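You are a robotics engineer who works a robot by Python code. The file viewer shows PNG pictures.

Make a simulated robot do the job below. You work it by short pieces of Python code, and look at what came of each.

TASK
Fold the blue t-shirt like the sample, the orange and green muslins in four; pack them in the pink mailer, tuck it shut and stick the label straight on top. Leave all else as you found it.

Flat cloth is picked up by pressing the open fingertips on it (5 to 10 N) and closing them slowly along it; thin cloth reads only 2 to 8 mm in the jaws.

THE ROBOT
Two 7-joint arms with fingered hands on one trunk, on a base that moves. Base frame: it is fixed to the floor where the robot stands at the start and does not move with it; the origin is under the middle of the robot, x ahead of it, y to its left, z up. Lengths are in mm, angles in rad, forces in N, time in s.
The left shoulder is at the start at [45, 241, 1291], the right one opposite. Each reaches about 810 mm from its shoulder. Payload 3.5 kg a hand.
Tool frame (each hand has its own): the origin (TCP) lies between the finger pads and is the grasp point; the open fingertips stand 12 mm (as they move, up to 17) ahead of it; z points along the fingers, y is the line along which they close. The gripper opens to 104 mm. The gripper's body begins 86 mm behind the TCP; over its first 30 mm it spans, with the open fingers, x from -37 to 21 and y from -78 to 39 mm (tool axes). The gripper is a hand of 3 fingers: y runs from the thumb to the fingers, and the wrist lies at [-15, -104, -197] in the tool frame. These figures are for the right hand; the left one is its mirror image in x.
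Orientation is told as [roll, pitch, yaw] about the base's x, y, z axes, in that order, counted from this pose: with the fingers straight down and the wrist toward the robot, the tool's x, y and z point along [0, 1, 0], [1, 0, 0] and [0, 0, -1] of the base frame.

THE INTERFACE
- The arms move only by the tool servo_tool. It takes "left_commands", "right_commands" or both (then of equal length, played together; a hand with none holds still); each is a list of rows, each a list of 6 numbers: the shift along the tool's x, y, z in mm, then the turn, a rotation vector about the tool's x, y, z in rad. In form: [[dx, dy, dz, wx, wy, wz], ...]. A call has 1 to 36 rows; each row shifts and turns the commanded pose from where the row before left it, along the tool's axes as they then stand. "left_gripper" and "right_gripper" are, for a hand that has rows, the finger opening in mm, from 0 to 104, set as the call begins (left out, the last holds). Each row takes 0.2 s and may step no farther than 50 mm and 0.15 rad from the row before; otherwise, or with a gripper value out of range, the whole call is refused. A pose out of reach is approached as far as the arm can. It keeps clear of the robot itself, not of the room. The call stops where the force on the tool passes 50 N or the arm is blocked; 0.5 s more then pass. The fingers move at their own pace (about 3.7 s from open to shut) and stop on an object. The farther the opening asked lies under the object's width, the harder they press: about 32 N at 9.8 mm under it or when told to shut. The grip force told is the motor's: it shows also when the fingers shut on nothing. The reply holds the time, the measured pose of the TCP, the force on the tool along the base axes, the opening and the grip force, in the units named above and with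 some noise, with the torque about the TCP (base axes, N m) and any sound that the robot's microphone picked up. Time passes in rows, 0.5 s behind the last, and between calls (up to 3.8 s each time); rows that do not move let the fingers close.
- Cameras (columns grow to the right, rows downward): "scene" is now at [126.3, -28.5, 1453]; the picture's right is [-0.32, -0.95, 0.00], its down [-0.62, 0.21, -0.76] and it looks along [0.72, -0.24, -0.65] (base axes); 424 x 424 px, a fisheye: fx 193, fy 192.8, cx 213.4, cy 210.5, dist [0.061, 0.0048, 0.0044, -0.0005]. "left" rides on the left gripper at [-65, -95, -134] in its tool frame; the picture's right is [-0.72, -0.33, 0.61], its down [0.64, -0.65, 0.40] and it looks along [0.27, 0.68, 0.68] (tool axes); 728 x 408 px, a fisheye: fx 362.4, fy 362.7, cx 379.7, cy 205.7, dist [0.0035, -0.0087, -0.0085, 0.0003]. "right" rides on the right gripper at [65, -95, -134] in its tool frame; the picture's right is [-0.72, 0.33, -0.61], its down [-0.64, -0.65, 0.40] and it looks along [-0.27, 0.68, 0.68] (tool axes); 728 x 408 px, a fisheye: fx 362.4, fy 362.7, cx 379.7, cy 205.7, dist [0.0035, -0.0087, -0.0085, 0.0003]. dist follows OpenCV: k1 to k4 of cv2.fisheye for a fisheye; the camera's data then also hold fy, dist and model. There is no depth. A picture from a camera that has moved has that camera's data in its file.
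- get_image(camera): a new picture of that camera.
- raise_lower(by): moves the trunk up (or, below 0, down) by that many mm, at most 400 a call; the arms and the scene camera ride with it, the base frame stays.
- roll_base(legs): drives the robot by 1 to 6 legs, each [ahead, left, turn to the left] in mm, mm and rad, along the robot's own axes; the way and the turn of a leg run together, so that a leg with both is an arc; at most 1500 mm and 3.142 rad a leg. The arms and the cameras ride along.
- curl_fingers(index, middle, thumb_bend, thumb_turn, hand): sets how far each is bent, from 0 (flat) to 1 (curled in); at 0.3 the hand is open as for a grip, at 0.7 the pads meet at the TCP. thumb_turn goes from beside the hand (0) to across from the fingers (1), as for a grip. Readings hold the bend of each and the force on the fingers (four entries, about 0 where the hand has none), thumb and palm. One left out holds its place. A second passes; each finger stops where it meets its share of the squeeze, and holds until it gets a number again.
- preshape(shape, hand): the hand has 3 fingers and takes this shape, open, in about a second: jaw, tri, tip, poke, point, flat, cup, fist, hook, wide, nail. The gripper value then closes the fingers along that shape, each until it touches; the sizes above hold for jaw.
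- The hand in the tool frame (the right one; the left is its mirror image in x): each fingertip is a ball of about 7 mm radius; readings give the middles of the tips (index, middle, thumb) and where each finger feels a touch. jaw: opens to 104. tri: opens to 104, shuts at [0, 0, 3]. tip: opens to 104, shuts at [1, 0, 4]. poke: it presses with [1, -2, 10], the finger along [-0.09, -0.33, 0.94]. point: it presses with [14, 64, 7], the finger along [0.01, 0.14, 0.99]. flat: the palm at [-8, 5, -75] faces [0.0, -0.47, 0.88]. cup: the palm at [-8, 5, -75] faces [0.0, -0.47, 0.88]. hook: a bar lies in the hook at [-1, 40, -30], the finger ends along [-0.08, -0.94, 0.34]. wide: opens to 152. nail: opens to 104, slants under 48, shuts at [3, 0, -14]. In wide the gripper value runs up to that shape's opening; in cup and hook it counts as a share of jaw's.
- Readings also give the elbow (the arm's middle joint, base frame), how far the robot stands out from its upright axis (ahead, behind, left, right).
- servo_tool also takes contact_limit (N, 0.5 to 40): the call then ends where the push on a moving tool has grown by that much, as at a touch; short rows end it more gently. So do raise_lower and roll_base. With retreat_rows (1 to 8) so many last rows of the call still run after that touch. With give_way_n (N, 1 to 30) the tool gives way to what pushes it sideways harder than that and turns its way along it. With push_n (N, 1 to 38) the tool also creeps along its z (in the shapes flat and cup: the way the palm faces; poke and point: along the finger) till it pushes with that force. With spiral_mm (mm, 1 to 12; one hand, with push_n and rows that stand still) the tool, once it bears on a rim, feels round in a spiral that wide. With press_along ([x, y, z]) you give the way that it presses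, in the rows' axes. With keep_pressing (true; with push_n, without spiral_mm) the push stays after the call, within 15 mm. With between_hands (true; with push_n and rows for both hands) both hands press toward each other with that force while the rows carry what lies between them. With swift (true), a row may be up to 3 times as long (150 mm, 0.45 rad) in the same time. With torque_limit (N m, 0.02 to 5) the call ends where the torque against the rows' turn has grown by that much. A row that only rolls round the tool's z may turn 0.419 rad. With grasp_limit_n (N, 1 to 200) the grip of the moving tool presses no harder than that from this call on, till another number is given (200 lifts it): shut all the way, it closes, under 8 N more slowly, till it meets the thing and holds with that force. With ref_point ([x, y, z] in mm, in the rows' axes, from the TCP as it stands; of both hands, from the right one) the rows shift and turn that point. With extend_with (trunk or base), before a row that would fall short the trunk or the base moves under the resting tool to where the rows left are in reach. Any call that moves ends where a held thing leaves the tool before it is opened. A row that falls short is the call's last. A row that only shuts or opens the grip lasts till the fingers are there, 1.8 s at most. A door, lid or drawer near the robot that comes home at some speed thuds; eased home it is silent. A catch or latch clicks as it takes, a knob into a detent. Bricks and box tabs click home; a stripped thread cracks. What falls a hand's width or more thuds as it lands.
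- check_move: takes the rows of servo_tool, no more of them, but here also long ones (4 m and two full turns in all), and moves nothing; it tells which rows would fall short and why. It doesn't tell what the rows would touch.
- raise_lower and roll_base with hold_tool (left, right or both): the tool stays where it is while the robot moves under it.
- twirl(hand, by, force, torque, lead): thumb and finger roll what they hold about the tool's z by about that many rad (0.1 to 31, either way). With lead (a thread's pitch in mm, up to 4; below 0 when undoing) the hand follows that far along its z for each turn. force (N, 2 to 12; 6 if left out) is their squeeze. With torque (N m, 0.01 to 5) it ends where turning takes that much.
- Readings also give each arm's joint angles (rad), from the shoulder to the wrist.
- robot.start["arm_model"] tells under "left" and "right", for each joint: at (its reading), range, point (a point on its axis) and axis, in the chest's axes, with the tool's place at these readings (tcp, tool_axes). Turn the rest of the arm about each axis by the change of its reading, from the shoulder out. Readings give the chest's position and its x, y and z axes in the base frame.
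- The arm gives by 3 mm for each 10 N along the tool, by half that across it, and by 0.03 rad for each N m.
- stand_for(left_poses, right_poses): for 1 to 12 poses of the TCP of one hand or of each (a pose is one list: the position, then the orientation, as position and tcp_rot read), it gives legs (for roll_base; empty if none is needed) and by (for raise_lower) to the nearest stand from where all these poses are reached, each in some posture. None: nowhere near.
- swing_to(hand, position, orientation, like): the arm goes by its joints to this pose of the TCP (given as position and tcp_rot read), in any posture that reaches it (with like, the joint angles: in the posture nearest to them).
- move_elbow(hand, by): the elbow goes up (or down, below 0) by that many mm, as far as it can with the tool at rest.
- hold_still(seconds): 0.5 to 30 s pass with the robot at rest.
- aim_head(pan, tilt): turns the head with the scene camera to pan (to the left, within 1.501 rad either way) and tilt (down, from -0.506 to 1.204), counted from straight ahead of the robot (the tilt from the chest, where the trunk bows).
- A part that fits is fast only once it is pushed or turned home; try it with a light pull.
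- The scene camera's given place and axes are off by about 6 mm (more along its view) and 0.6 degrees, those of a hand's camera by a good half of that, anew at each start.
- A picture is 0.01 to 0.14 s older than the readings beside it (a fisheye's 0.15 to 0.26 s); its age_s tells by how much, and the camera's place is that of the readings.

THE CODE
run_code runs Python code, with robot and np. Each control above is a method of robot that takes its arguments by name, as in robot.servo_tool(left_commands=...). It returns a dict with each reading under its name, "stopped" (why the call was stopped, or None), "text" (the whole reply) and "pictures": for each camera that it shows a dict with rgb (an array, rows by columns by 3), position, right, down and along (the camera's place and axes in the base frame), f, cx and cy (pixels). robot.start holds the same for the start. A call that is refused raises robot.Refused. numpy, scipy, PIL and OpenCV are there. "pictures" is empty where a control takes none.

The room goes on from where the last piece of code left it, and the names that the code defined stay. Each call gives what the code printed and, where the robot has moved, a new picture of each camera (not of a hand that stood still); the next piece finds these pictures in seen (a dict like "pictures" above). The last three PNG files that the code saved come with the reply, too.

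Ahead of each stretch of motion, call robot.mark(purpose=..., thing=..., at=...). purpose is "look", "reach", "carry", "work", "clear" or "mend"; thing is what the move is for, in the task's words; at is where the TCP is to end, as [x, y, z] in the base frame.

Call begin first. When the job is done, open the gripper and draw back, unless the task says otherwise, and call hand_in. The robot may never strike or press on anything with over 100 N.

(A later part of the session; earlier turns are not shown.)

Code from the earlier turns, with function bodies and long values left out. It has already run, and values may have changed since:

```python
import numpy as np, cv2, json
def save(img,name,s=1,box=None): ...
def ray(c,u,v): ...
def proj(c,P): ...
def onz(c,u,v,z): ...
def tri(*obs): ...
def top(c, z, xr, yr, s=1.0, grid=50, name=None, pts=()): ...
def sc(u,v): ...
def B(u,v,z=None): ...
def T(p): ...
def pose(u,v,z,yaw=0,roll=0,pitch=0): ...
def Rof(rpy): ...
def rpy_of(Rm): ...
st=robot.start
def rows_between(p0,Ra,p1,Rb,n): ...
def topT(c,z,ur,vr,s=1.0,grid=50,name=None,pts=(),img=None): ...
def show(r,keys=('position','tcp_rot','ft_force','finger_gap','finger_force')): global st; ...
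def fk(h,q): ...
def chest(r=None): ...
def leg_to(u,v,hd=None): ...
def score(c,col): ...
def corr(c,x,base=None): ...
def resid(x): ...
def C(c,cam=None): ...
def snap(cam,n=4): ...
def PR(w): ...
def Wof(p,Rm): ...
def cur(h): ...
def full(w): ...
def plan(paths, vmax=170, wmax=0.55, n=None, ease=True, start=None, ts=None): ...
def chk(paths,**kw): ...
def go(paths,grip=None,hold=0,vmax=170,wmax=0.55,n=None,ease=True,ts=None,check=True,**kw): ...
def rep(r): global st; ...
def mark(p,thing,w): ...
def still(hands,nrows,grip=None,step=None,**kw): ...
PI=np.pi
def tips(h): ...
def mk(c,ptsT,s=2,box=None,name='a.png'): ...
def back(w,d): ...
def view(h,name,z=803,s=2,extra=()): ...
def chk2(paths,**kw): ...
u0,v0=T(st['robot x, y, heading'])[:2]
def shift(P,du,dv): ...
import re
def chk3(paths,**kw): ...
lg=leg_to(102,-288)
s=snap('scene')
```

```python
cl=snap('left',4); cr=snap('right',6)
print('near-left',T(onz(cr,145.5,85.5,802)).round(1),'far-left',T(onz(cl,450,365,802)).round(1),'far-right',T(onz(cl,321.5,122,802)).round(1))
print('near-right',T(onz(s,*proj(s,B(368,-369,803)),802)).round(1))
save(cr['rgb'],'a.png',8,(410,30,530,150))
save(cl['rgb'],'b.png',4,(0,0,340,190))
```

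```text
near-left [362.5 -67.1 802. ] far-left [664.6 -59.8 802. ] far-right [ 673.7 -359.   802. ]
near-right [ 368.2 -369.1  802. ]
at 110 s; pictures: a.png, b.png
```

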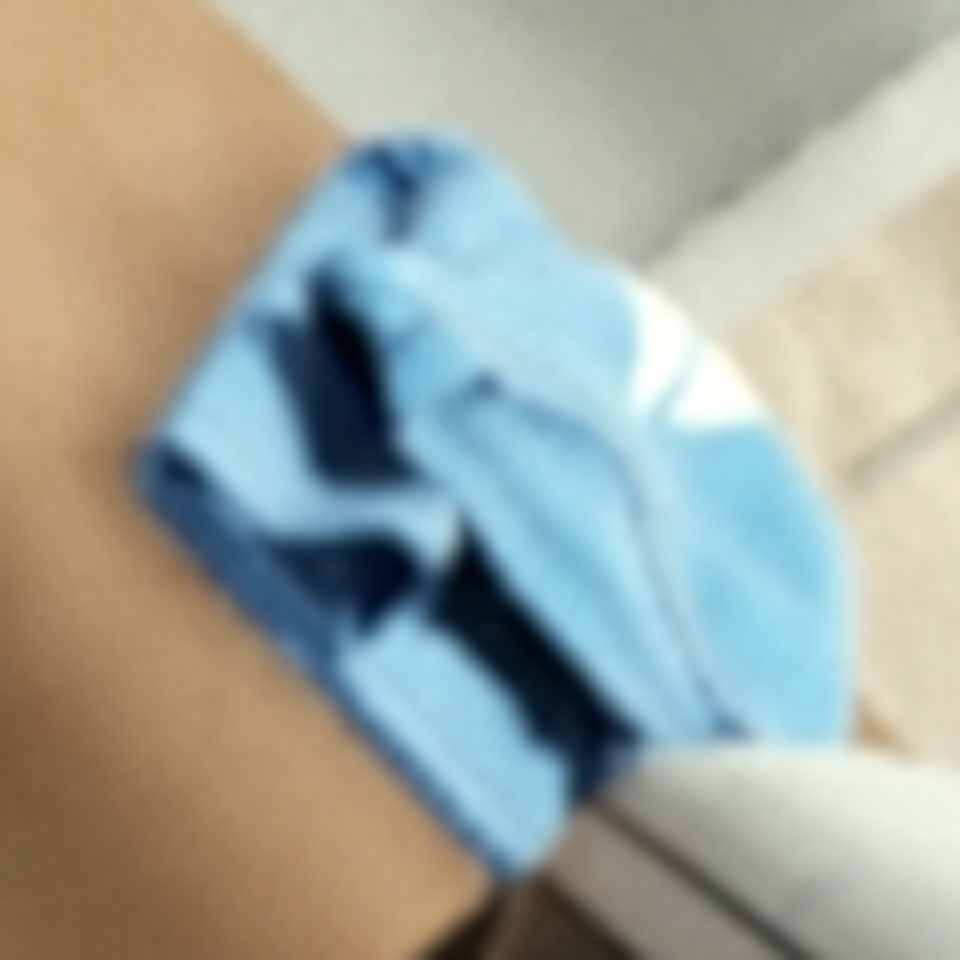

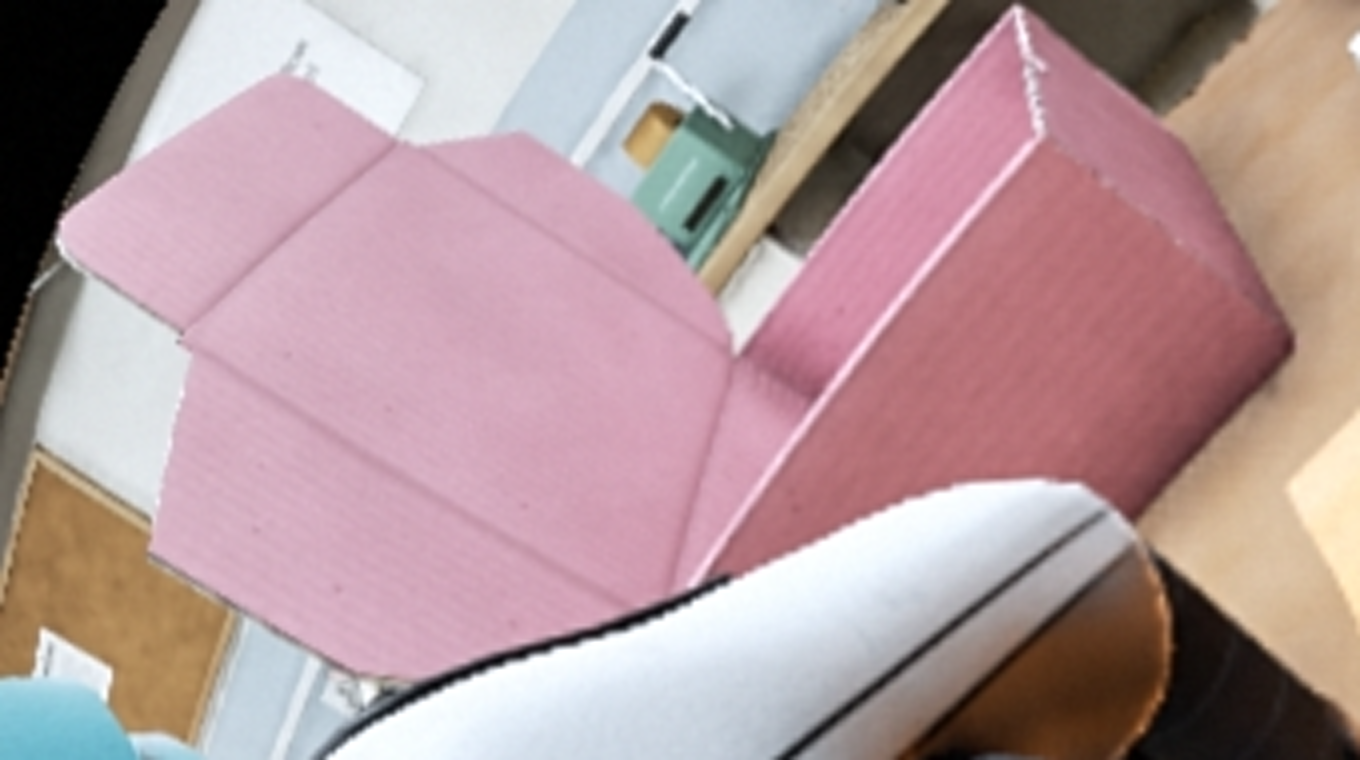

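```python
gl=(654.5,-84,812,-1.25,0,0); gr=(373,-91,812,PI/2,0,0)
mark('reach','orange muslin',gl)
r=go({'left':[back(gl,32),back(gl,10)],'right':[(400,-93,845,PI/2),back(gr,10)]},grip={'left':23,'right':23},vmax=150)
cl=view('left','a.png',802); cr=view('right','b.png',802)
```

```text
l [655.2 -82.4 822.2] ang[-1.25  0.   -0.  ] F[-0.6  0.7  0.2] gap 23.2 gf 0.1 ff [0.0, 0.0, 0.1]
  r [373.6 -90.  821.6] ang[ 1.57 -0.   -0.  ] F[0.  0.3 0. ] gap 21.7 gf 0.1 ff [0.0, 0.1, 0.1]
left lands [[660.3, -98.8, 802.0], [648.6, -64.0, 802.0]]
right lands [[374.0, -71.3, 802.0], [373.0, -108.9, 802.0]]
at 113 s; pictures: scene, right, left, a.png, b.png
```

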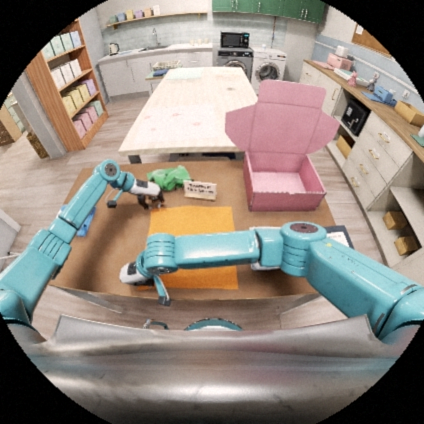

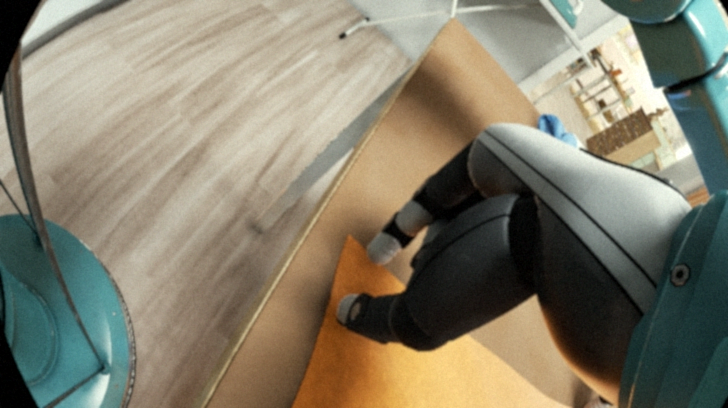

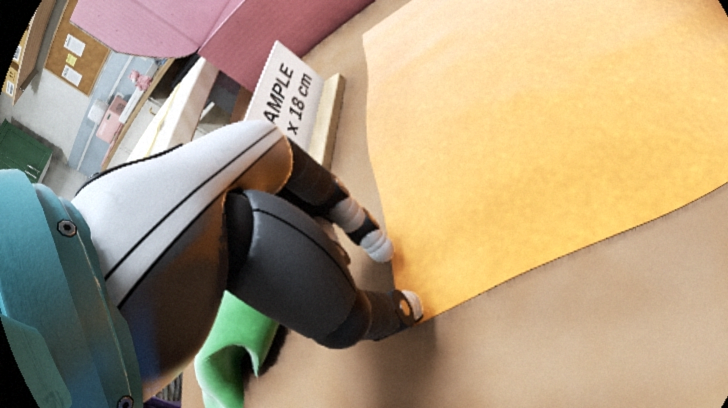

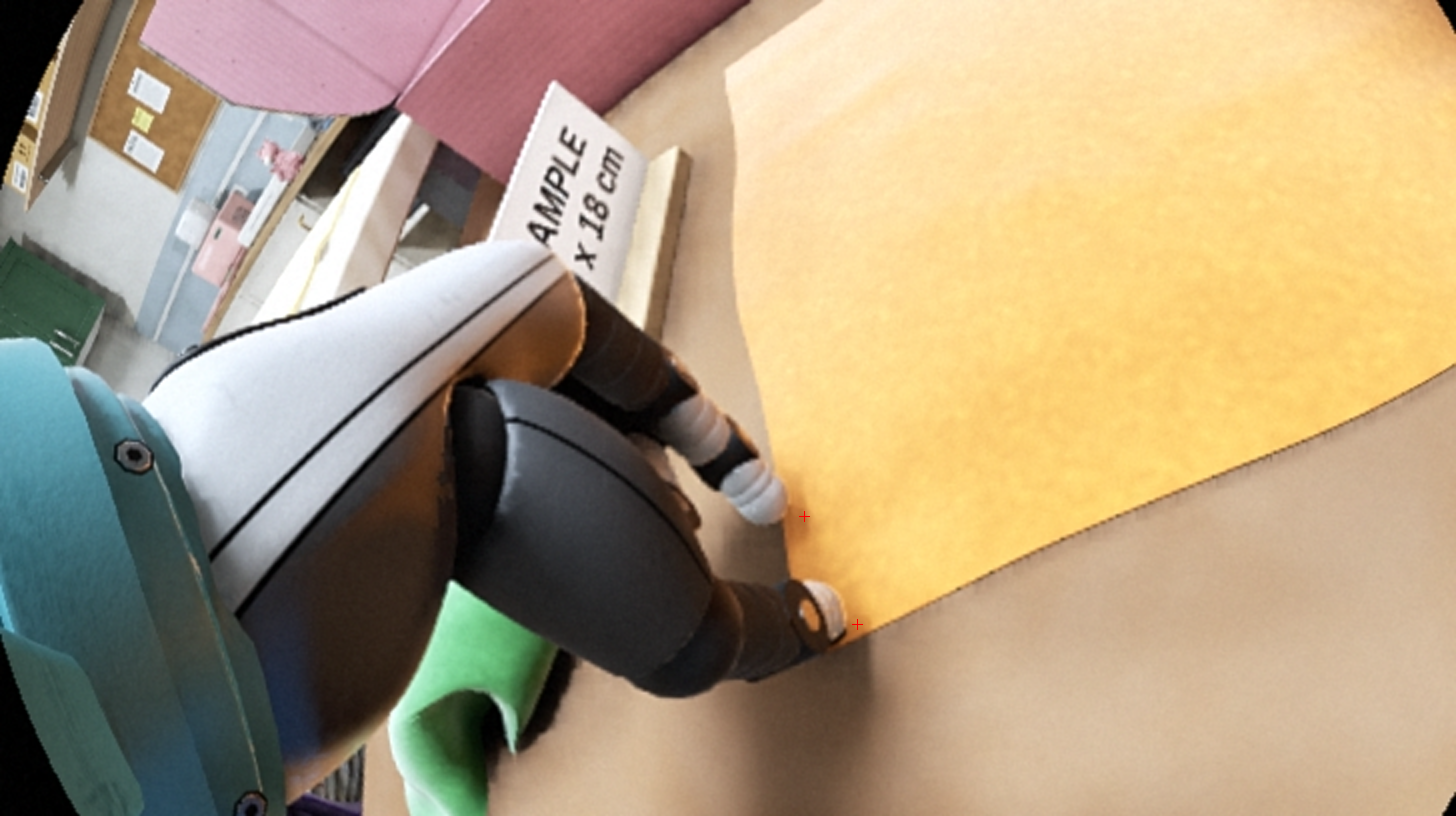

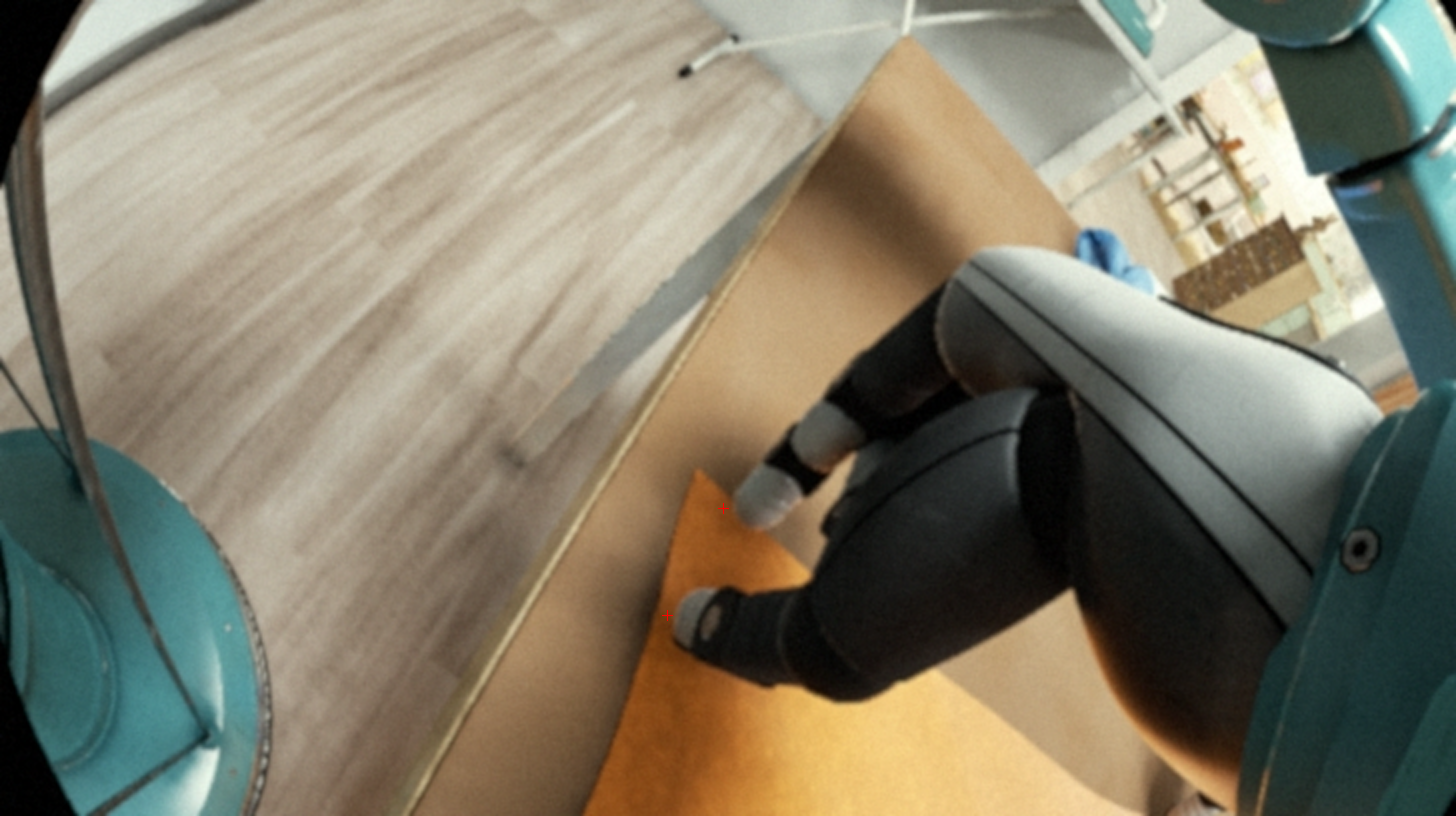

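```python
r=still(['left','right'],6,step={'right':[[0,-2,2,0,0,0]],'left':[[0,2,2,0,0,0]]},push_n=6)
r=still(['left','right'],6,grip={'left':0,'right':0},step={'right':[[0,-3.3,0,0,0,0]]*3,'left':[[0,3.3,0,0,0,0]]*3},push_n=6,grasp_limit_n=13)
print(st['left_fingertips'],st['right_fingertips'])
mark('work','orange muslin',(657,-135,880))
r=go({'left':[(657,-100,840,-1.25),(657,-135,882,-1.25)],'right':[(375,-108,840,PI/2),(376,-141,882,PI/2)]},vmax=110)
s=snap('scene'); a=topT(s,803,(320,750),(-450,0),2,name='a.png')
```

```text
l [655.7 -85.2 812.2] ang[-1.25  0.   -0.01] F[-1.5  0.3  6.6] gap 23.6 gf 0.1 ff [0.1, 0.1, 0.0]
  r [373.1 -92.  813.1] ang[ 1.57 -0.01 -0.  ] F[ 1.1 -1.2  6.2] gap 23.6 gf 0.1 ff [0.0, 0.0, 0.1]
  l [658.6 -93.4 812.6] ang[-1.25  0.   -0.  ] F[-2.7  3.8 17.8] gap 0.0 gf 13.3 ff [0.1, 0.1, 0.0]
  r [ 373.6 -100.4  813.8] ang[ 1.57 -0.    0.  ] F[0.3 0.7 8.3] gap 0.0 gf 13.0 ff [0.0, 0.0, 0.0]
[[-3.6, 2.8, 3.5], [8.3, -4.0, -50.9], [0.9, -9.2, 2.8]] [[1.3, 6.9, 4.5], [-9.1, -3.7, -49.2], [-0.1, -7.7, 4.3]]
  l [ 657.  -135.9  880. ] ang[-1.25 -0.    0.01] F[-0.8  0.6 -0.3] gap 0.0 gf 12.7 ff [0.1, 0.1, 0.1]
  r [ 376.1 -142.7  878. ] ang[ 1.57  0.   -0.  ] F[ 0.3  0.1 -0.5] gap 0.0 gf 12.9 ff [0.0, 0.0, 0.1]
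at 118 s; pictures: scene, right, left, a.png
```

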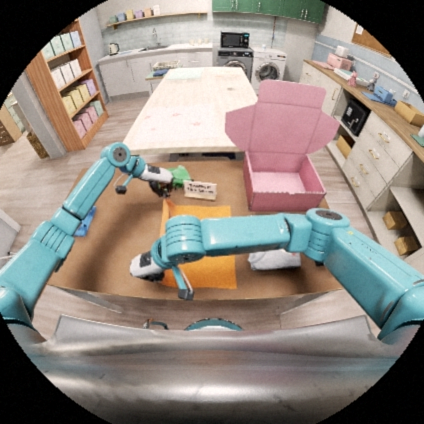

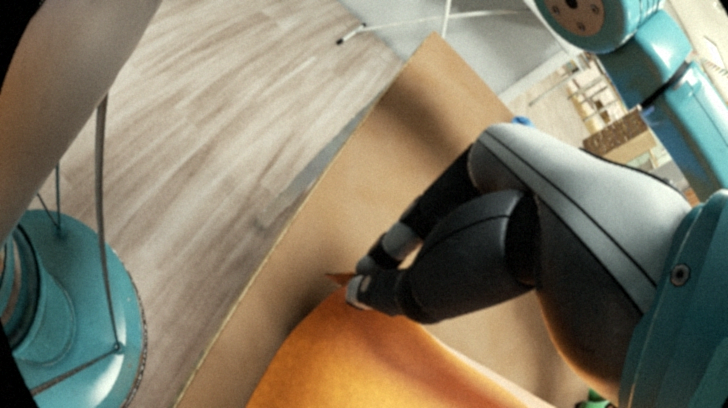

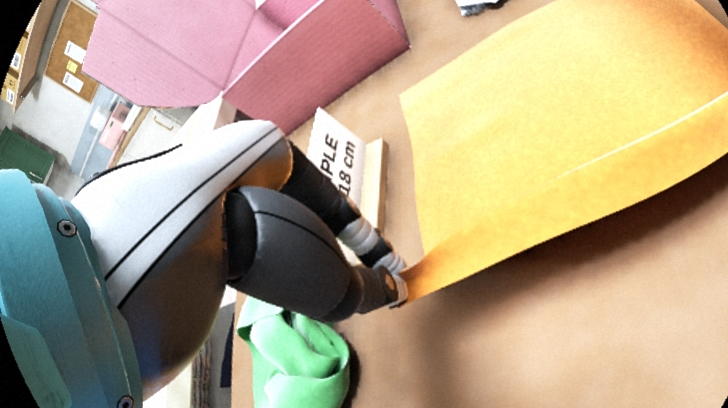

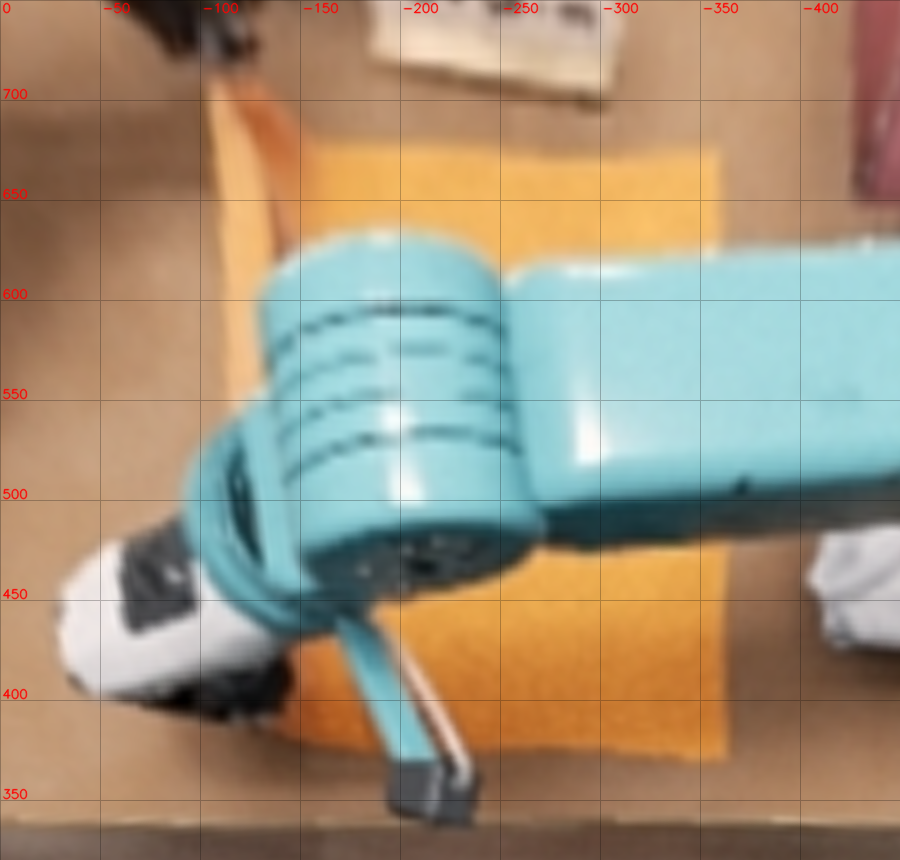

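```python
mark('work','orange muslin',(661,-312,823))
r=go({'left':[(658,-210,908,-1.25,0,.2),(660,-280,878,-1.25,0,.4),(661,-310,823,-1.25,0,.5)],'right':[(377,-214,908,PI/2,0,.2),(379,-284,878,PI/2,0,.4),(380,-314,823,PI/2,0,.5)]},vmax=120)
s=snap('scene'); a=topT(s,803,(320,750),(-450,0),2,name='a.png')
cl=snap('left',2); topT(cl,803,(340,720),(-400,-150),2.5,name='b.png'); cr=snap('right',2); save(cr['rgb'],'c.png',2)
```

```text
l [ 660.5 -309.9  823.3] ang[-1.25 -0.    0.5 ] F[-1.3 -1.  -0.7] gap 0.0 gf 13.2 ff [0.1, 0.1, 0.1]
  r [ 379.5 -314.4  823.8] ang[1.56 0.   0.5 ] F[1.5 0.4 0.4] gap 0.0 gf 12.8 ff [0.0, 0.0, 0.1]
at 121 s; pictures: scene, right, left, a.png, b.png, c.png
```

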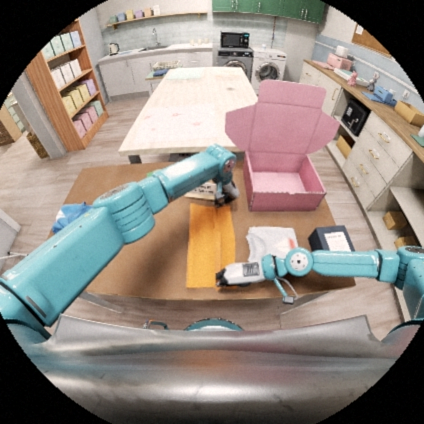

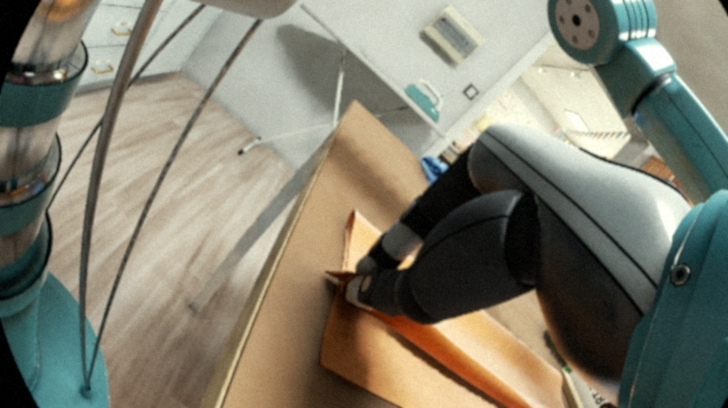

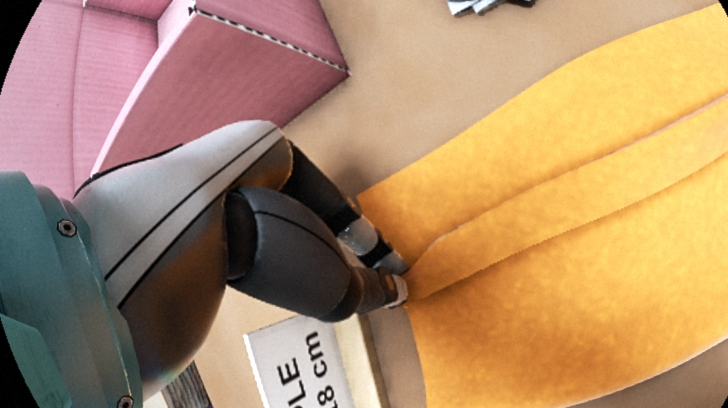

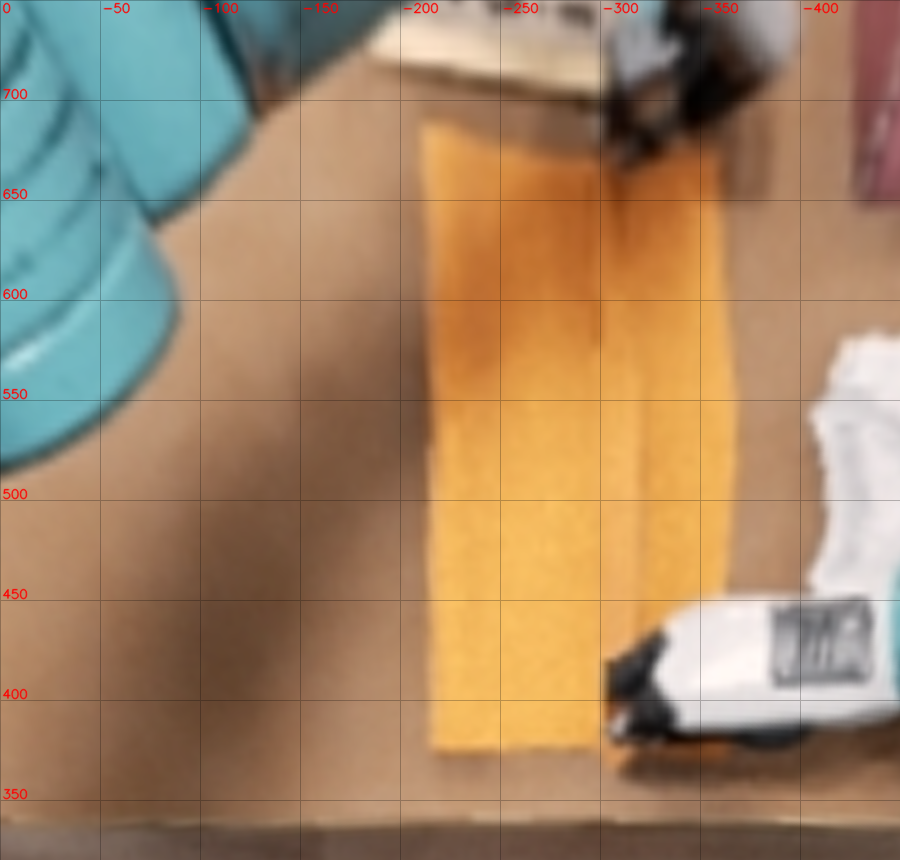

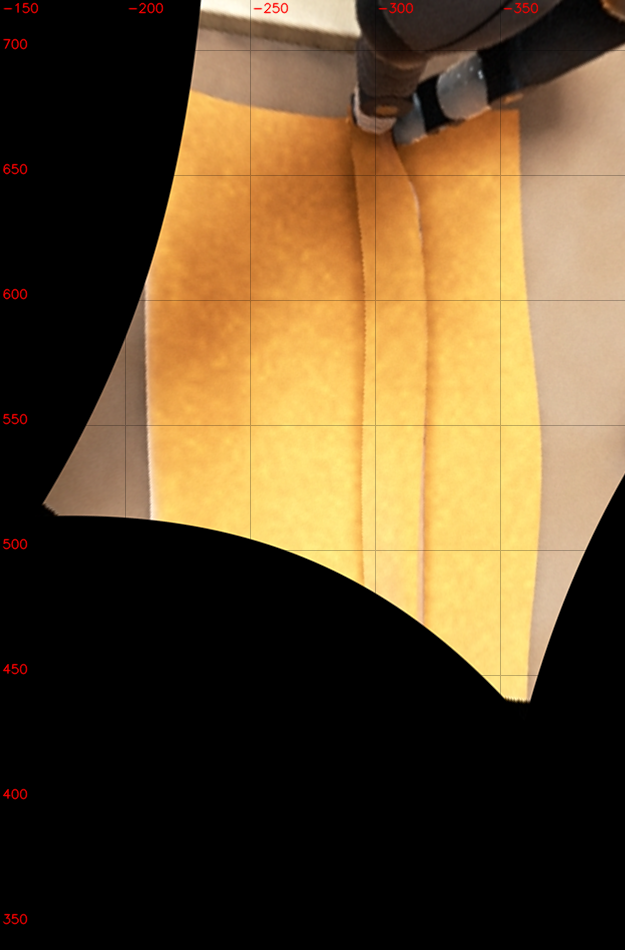

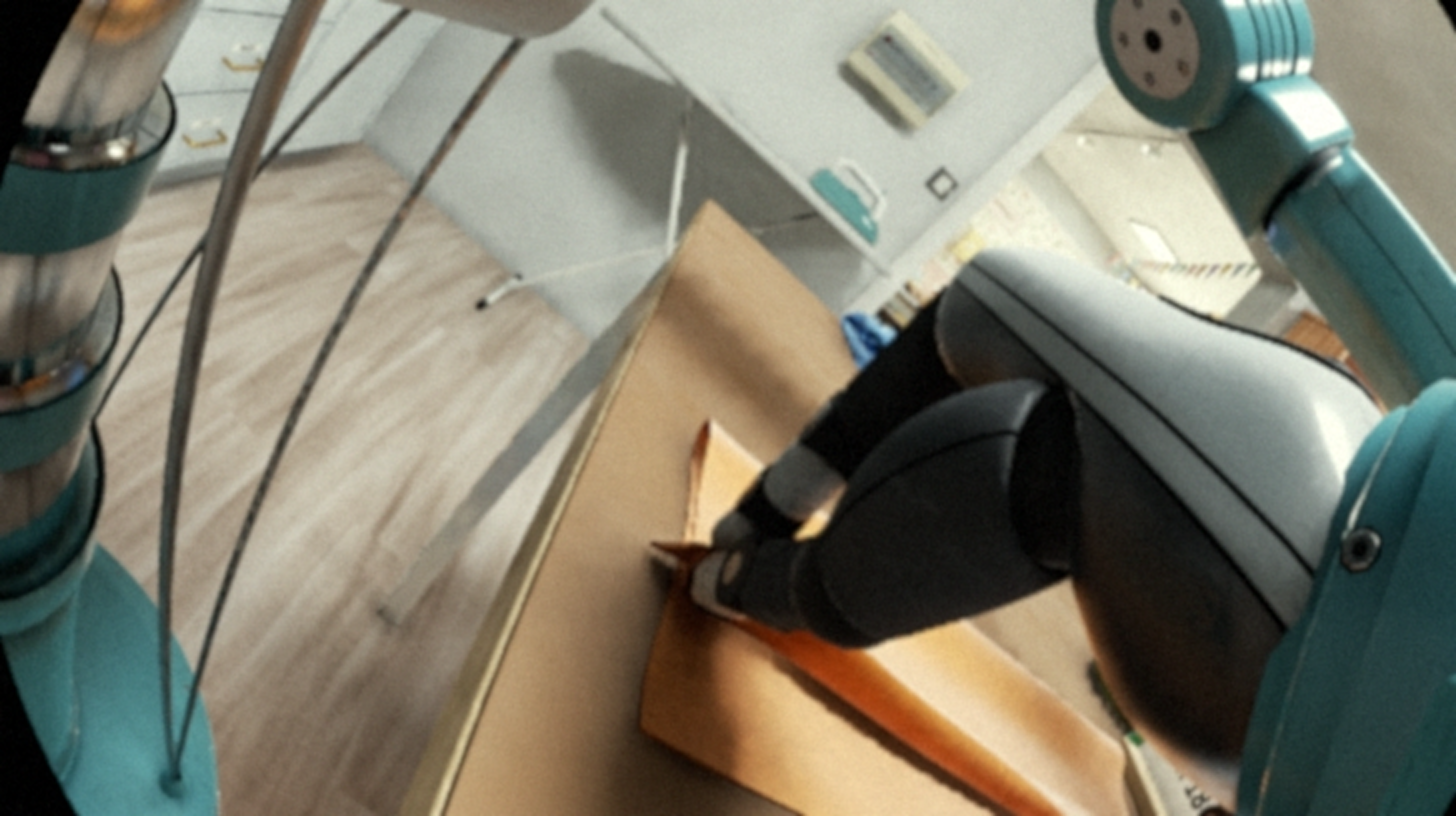

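```python
mark('clear','orange muslin',(661,-372,822))
r=go({'left':[(660,-308,822,-1.3,0,.1)],'right':[(380,-312,822,PI/2,0,.1)]},grip={'left':16,'right':16},n=4)
save(snap('left',2)['rgb'],'b.png',1)
r=go({'left':[(660,-316,818.5,-1.35,0,-.08),(660,-345,819.5,-1.35,0,-.18),(660,-372,822,-1.35,0,-.28),(658,-368,850,-1.4,0,-.2)],
      'right':[(380,-320,818.5,PI/2,0,-.08),(380,-349,819,PI/2,0,-.12),(380,-378,821,PI/2,0,-.15),(400,-378,852,PI/2,0,-.1)]},vmax=70,wmax=.45)
s=snap('scene'); a=topT(s,803,(320,750),(-450,0),2,name='a.png')
cl=snap('left',2); topT(cl,803,(340,720),(-400,-150),2.5,name='b.png'); cr=snap('right',2); topT(cr,803,(340,720),(-400,-150),2.5,name='c.png')
```

```text
l [ 660.3 -308.6  822.1] ang[-1.3  0.   0.1] F[-0.3 -0.4 -0.1] gap 17.9 gf 9.1 ff [0.1, 0.0, 0.0]
  r [ 380.2 -312.2  821.9] ang[ 1.57 -0.    0.1 ] F[ 0.1  0.2 -0.4] gap 19.8 gf 0.0 ff [0.0, 0.1, 0.1]
  l [ 657.5 -367.6  849.8] ang[-1.4  0.  -0.2] F[-0.2  0.9  0.7] gap 15.2 gf 0.1 ff [0.0, 0.0, 0.1]
  r [ 400.  -377.4  851.8] ang[ 1.57  0.   -0.1 ] F[-0.3 -0.2 -0.6] gap 11.8 gf 0.0 ff [0.0, 0.0, 0.0]
at 126 s; pictures: scene, right, left, a.png, b.png, c.png
```

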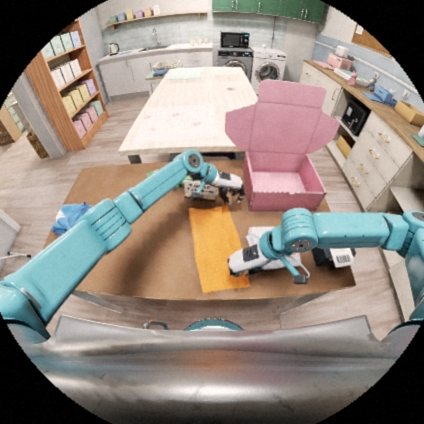

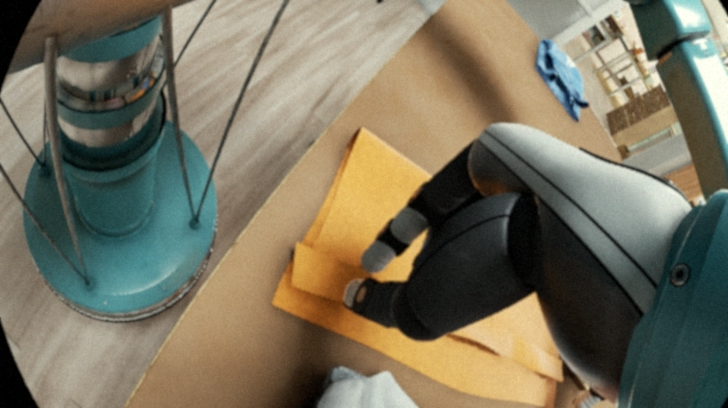

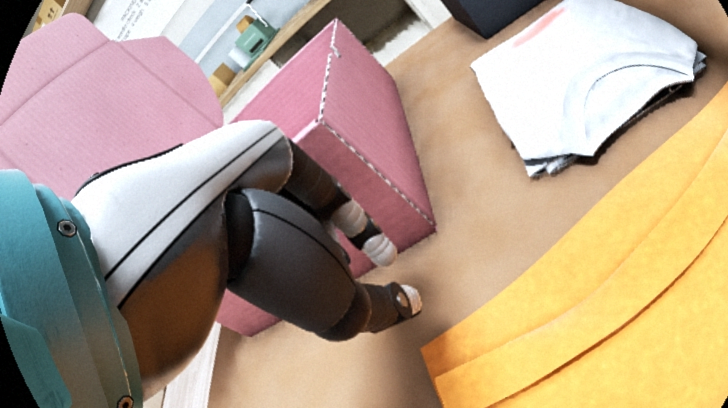

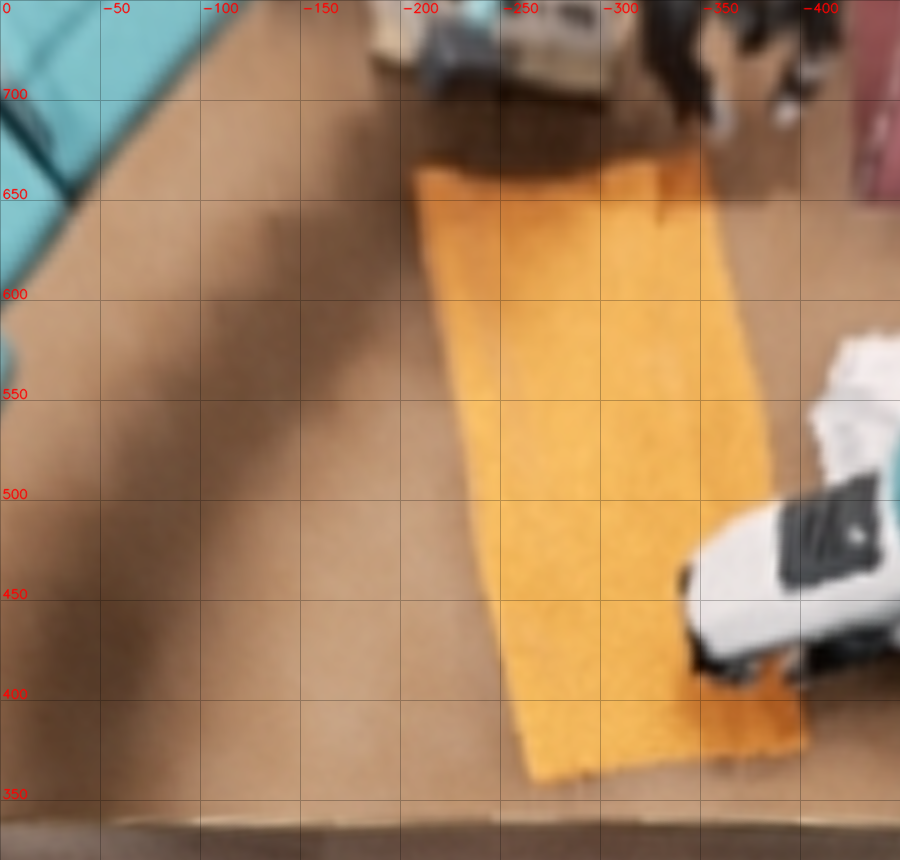

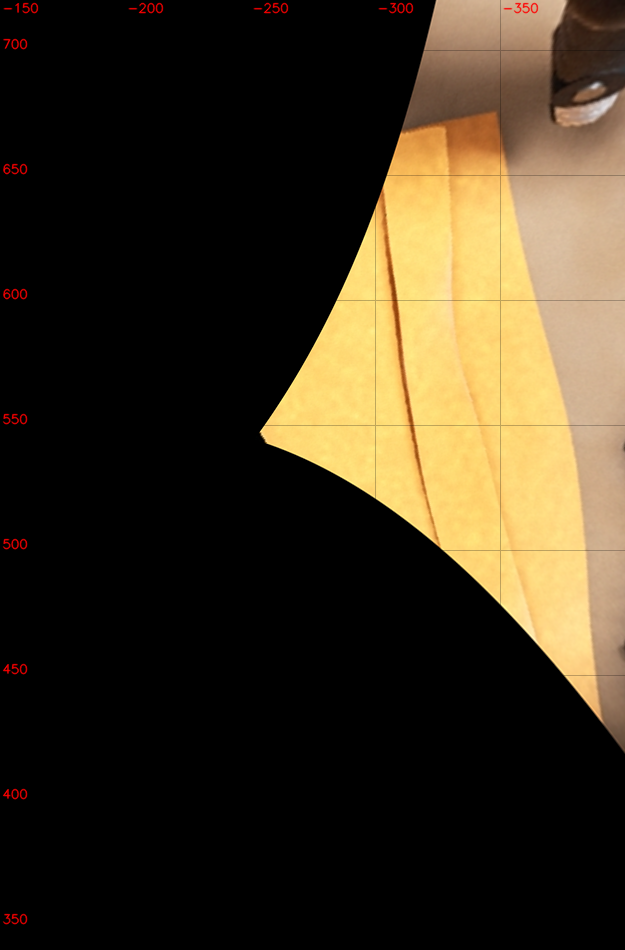

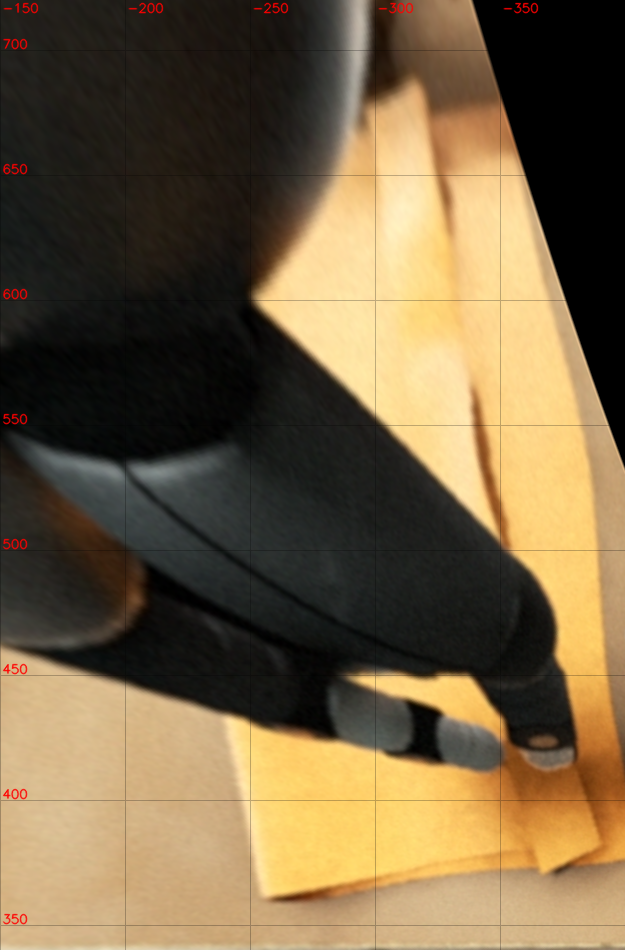

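```python
gl=(600,-285,814.5,-1.41,0,-.09); gr=(440,-320,814.5,1.73,0,-.09)
mark('mend','orange muslin',gl)
r=go({'left':[(612,-295,845,-1.41,0,-.1),back(gl,9)],'right':[(435,-325,842,1.7,0,-.09),back(gr,9)]},grip={'left':16,'right':16},vmax=110)
r=still(['left','right'],5,step={'right':[[0,0,2,0,0,0]],'left':[[0,0,2,0,0,0]]},push_n=3)
print(tips('left'),tips('right'))
save(snap('left',2)['rgb'],'b.png',2); save(snap('right',2)['rgb'],'c.png',2)
```

```text
l [ 599.6 -284.6  823.5] ang[-1.41  0.   -0.09] F[-0.4  0.7  0.8] gap 15.2 gf 0.0 ff [0.0, 0.0, 0.0]
  r [ 440.2 -319.6  823.8] ang[ 1.72 -0.   -0.09] F[-0.1  0.   0.1] gap 15.6 gf 0.1 ff [0.0, 0.0, 0.0]
  l [ 599.6 -285.3  818.5] ang[-1.41  0.   -0.09] F[-0.1  1.1  0.9] gap 15.2 gf 0.0 ff [0.0, 0.1, 0.0]
  r [ 440.2 -320.6  815. ] ang[ 1.72 -0.01 -0.09] F[-0.1 -0.2 -0.1] gap 15.6 gf 0.1 ff [0.0, 0.0, 0.0]
[[ 602.4 -301.1  816. ]
 [ 607.8 -276.4  864.7]
 [ 596.6 -269.6  813.4]] [[ 438.4 -306.6  808.9]
 [ 448.4 -318.4  861.5]
 [ 441.8 -336.6  813.1]]
at 130 s; pictures: scene, right, left, b.png, c.png
```

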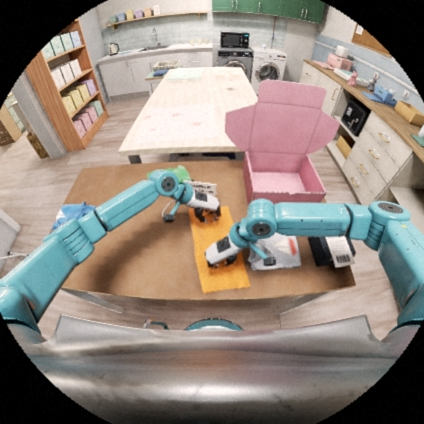

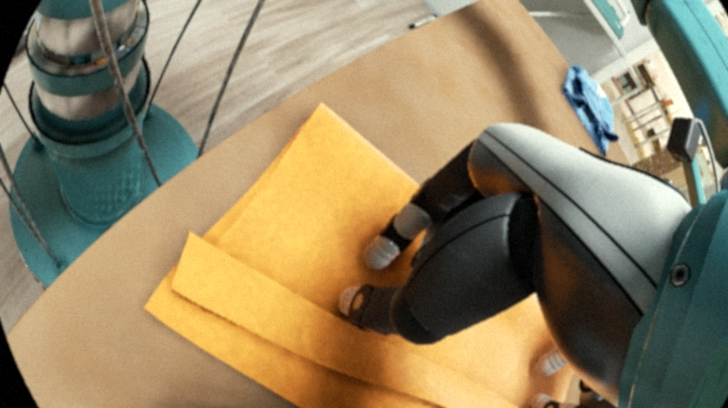

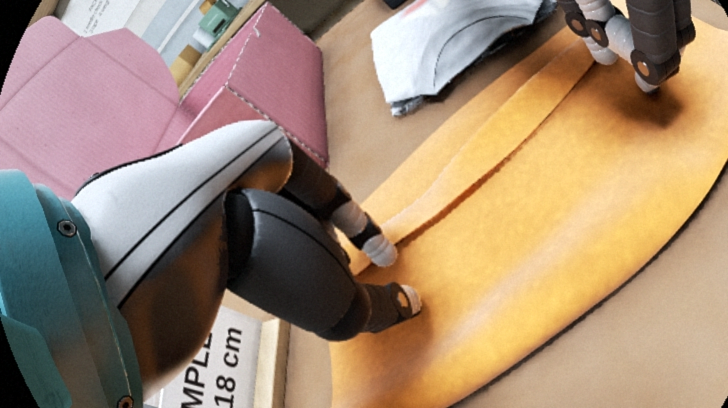

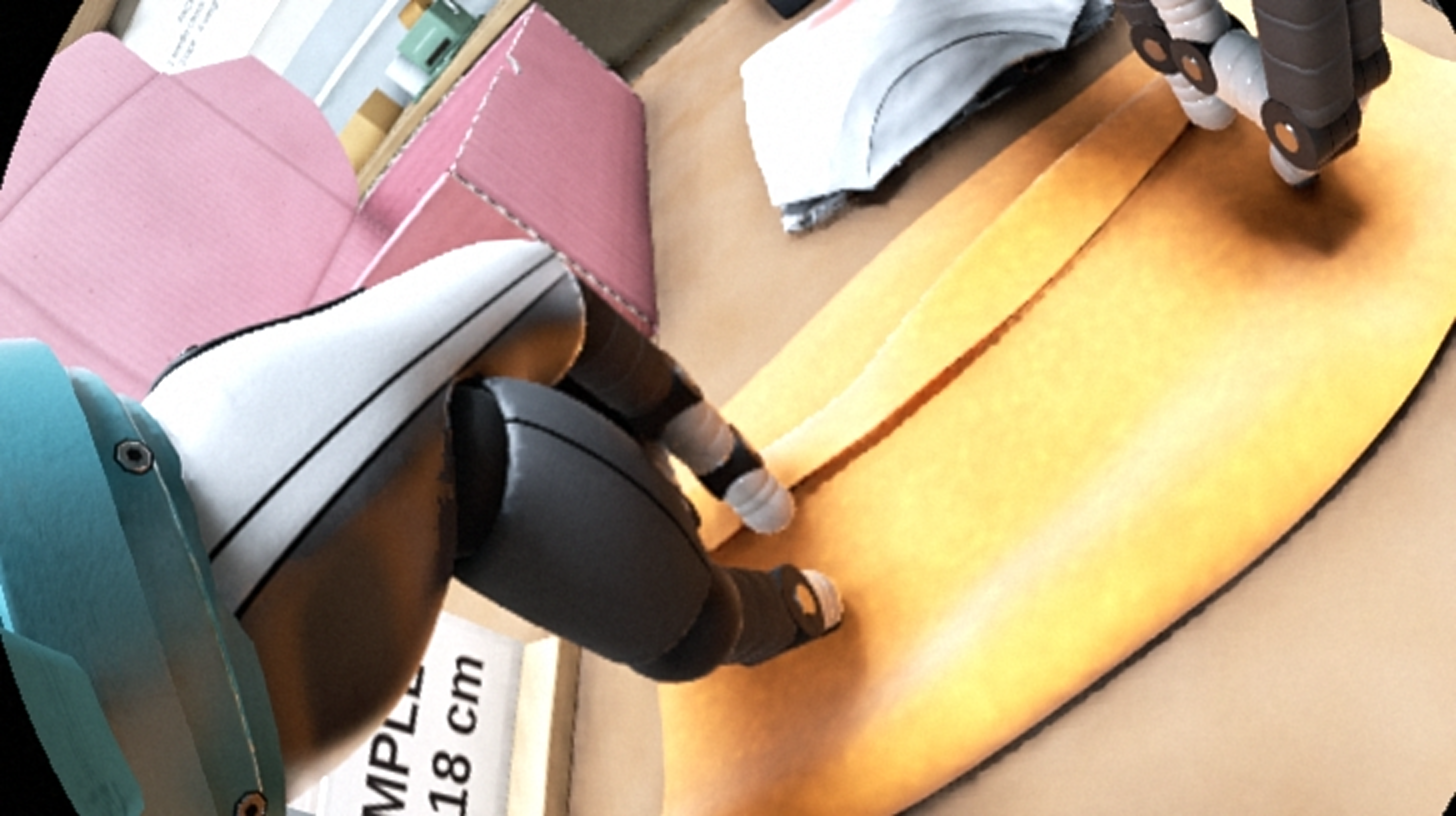

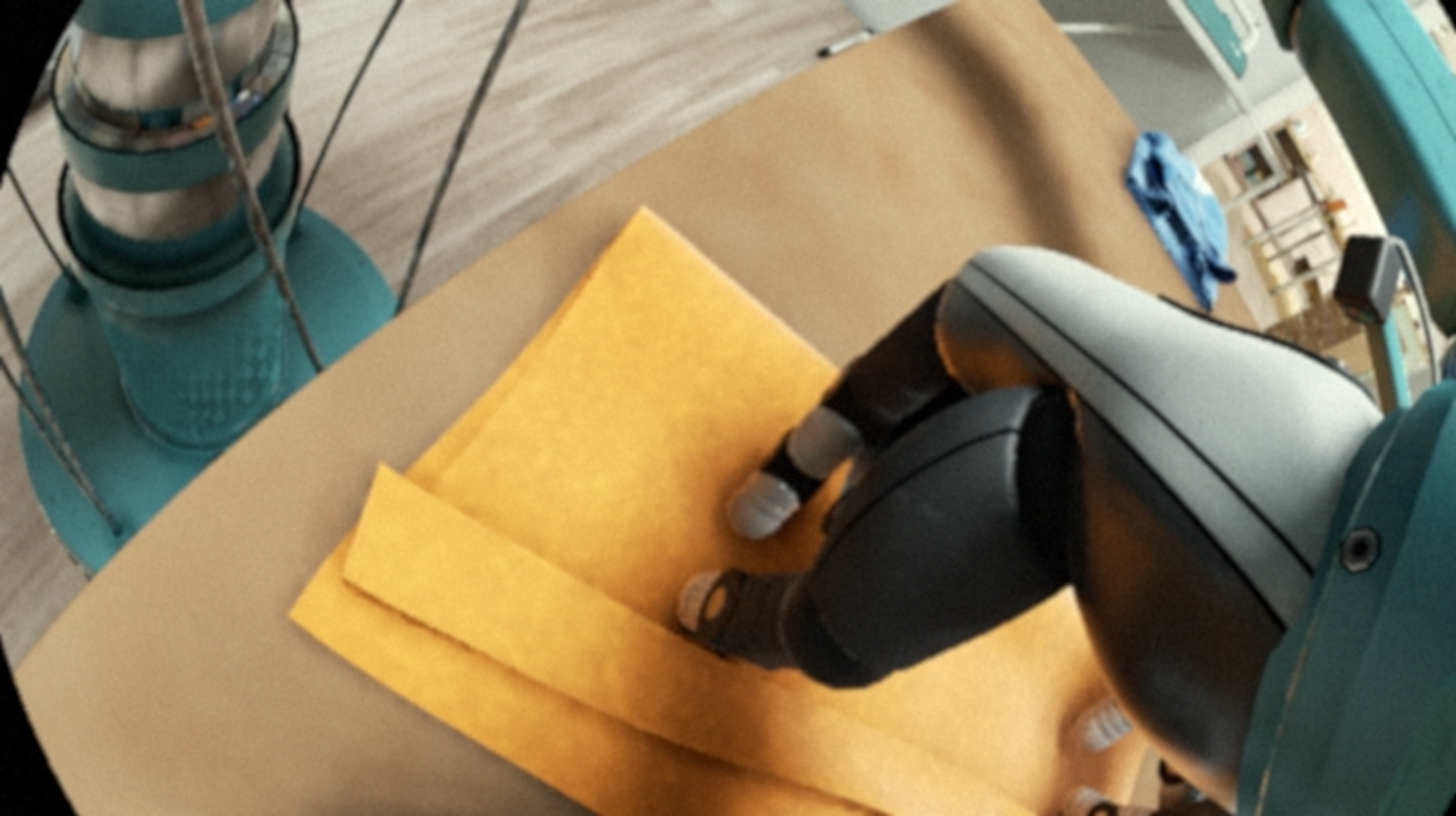

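```python
r=still(['left','right'],3,step={'right':[[0,0,0.5,0,0,0]],'left':[[0,0,3.5,0,0,0]]},push_n=3)
r=still(['left','right'],9,grip={'left':64,'right':64},step={'left':[[0,2.3,0,0,0,0]]*8,'right':[[0,0.5,0,0,0,0]]*8},push_n=3)
print(tips('left'),tips('right'))
save(snap('left',2)['rgb'],'b.png',2); save(snap('right',2)['rgb'],'c.png',2)
s=snap('scene'); a=topT(s,803,(320,750),(-450,0),2,name='a.png')
```

```text
l [ 599.6 -285.   814.6] ang[-1.41  0.   -0.09] F[-0.4  1.2  2.4] gap 15.2 gf 0.2 ff [0.0, 0.1, 0.0]
  r [ 440.1 -319.5  813.7] ang[ 1.72 -0.01 -0.09] F[0.1 0.2 4.4] gap 15.6 gf 0.0 ff [0.2, 0.0, 0.1]
  l [ 602.9 -303.6  816. ] ang[-1.41  0.   -0.09] F[-1.3  1.7  3.7] gap 66.5 gf 0.1 ff [0.1, 0.1, 0.0]
  r [ 438.5 -315.4  815. ] ang[ 1.72 -0.   -0.09] F[0.1 0.8 2.4] gap 38.0 gf 2.4 ff [0.0, 0.0, 0.1]
[[ 610.1 -342.8  815.3]
 [ 611.1 -294.8  862.2]
 [ 597.5 -265.1  809.7]] [[ 434.5 -292.4  808.7]
 [ 448.4 -313.4  867.4]
 [ 442.3 -339.   815.5]]
at 133 s; pictures: scene, right, left, b.png, c.png, a.png
```

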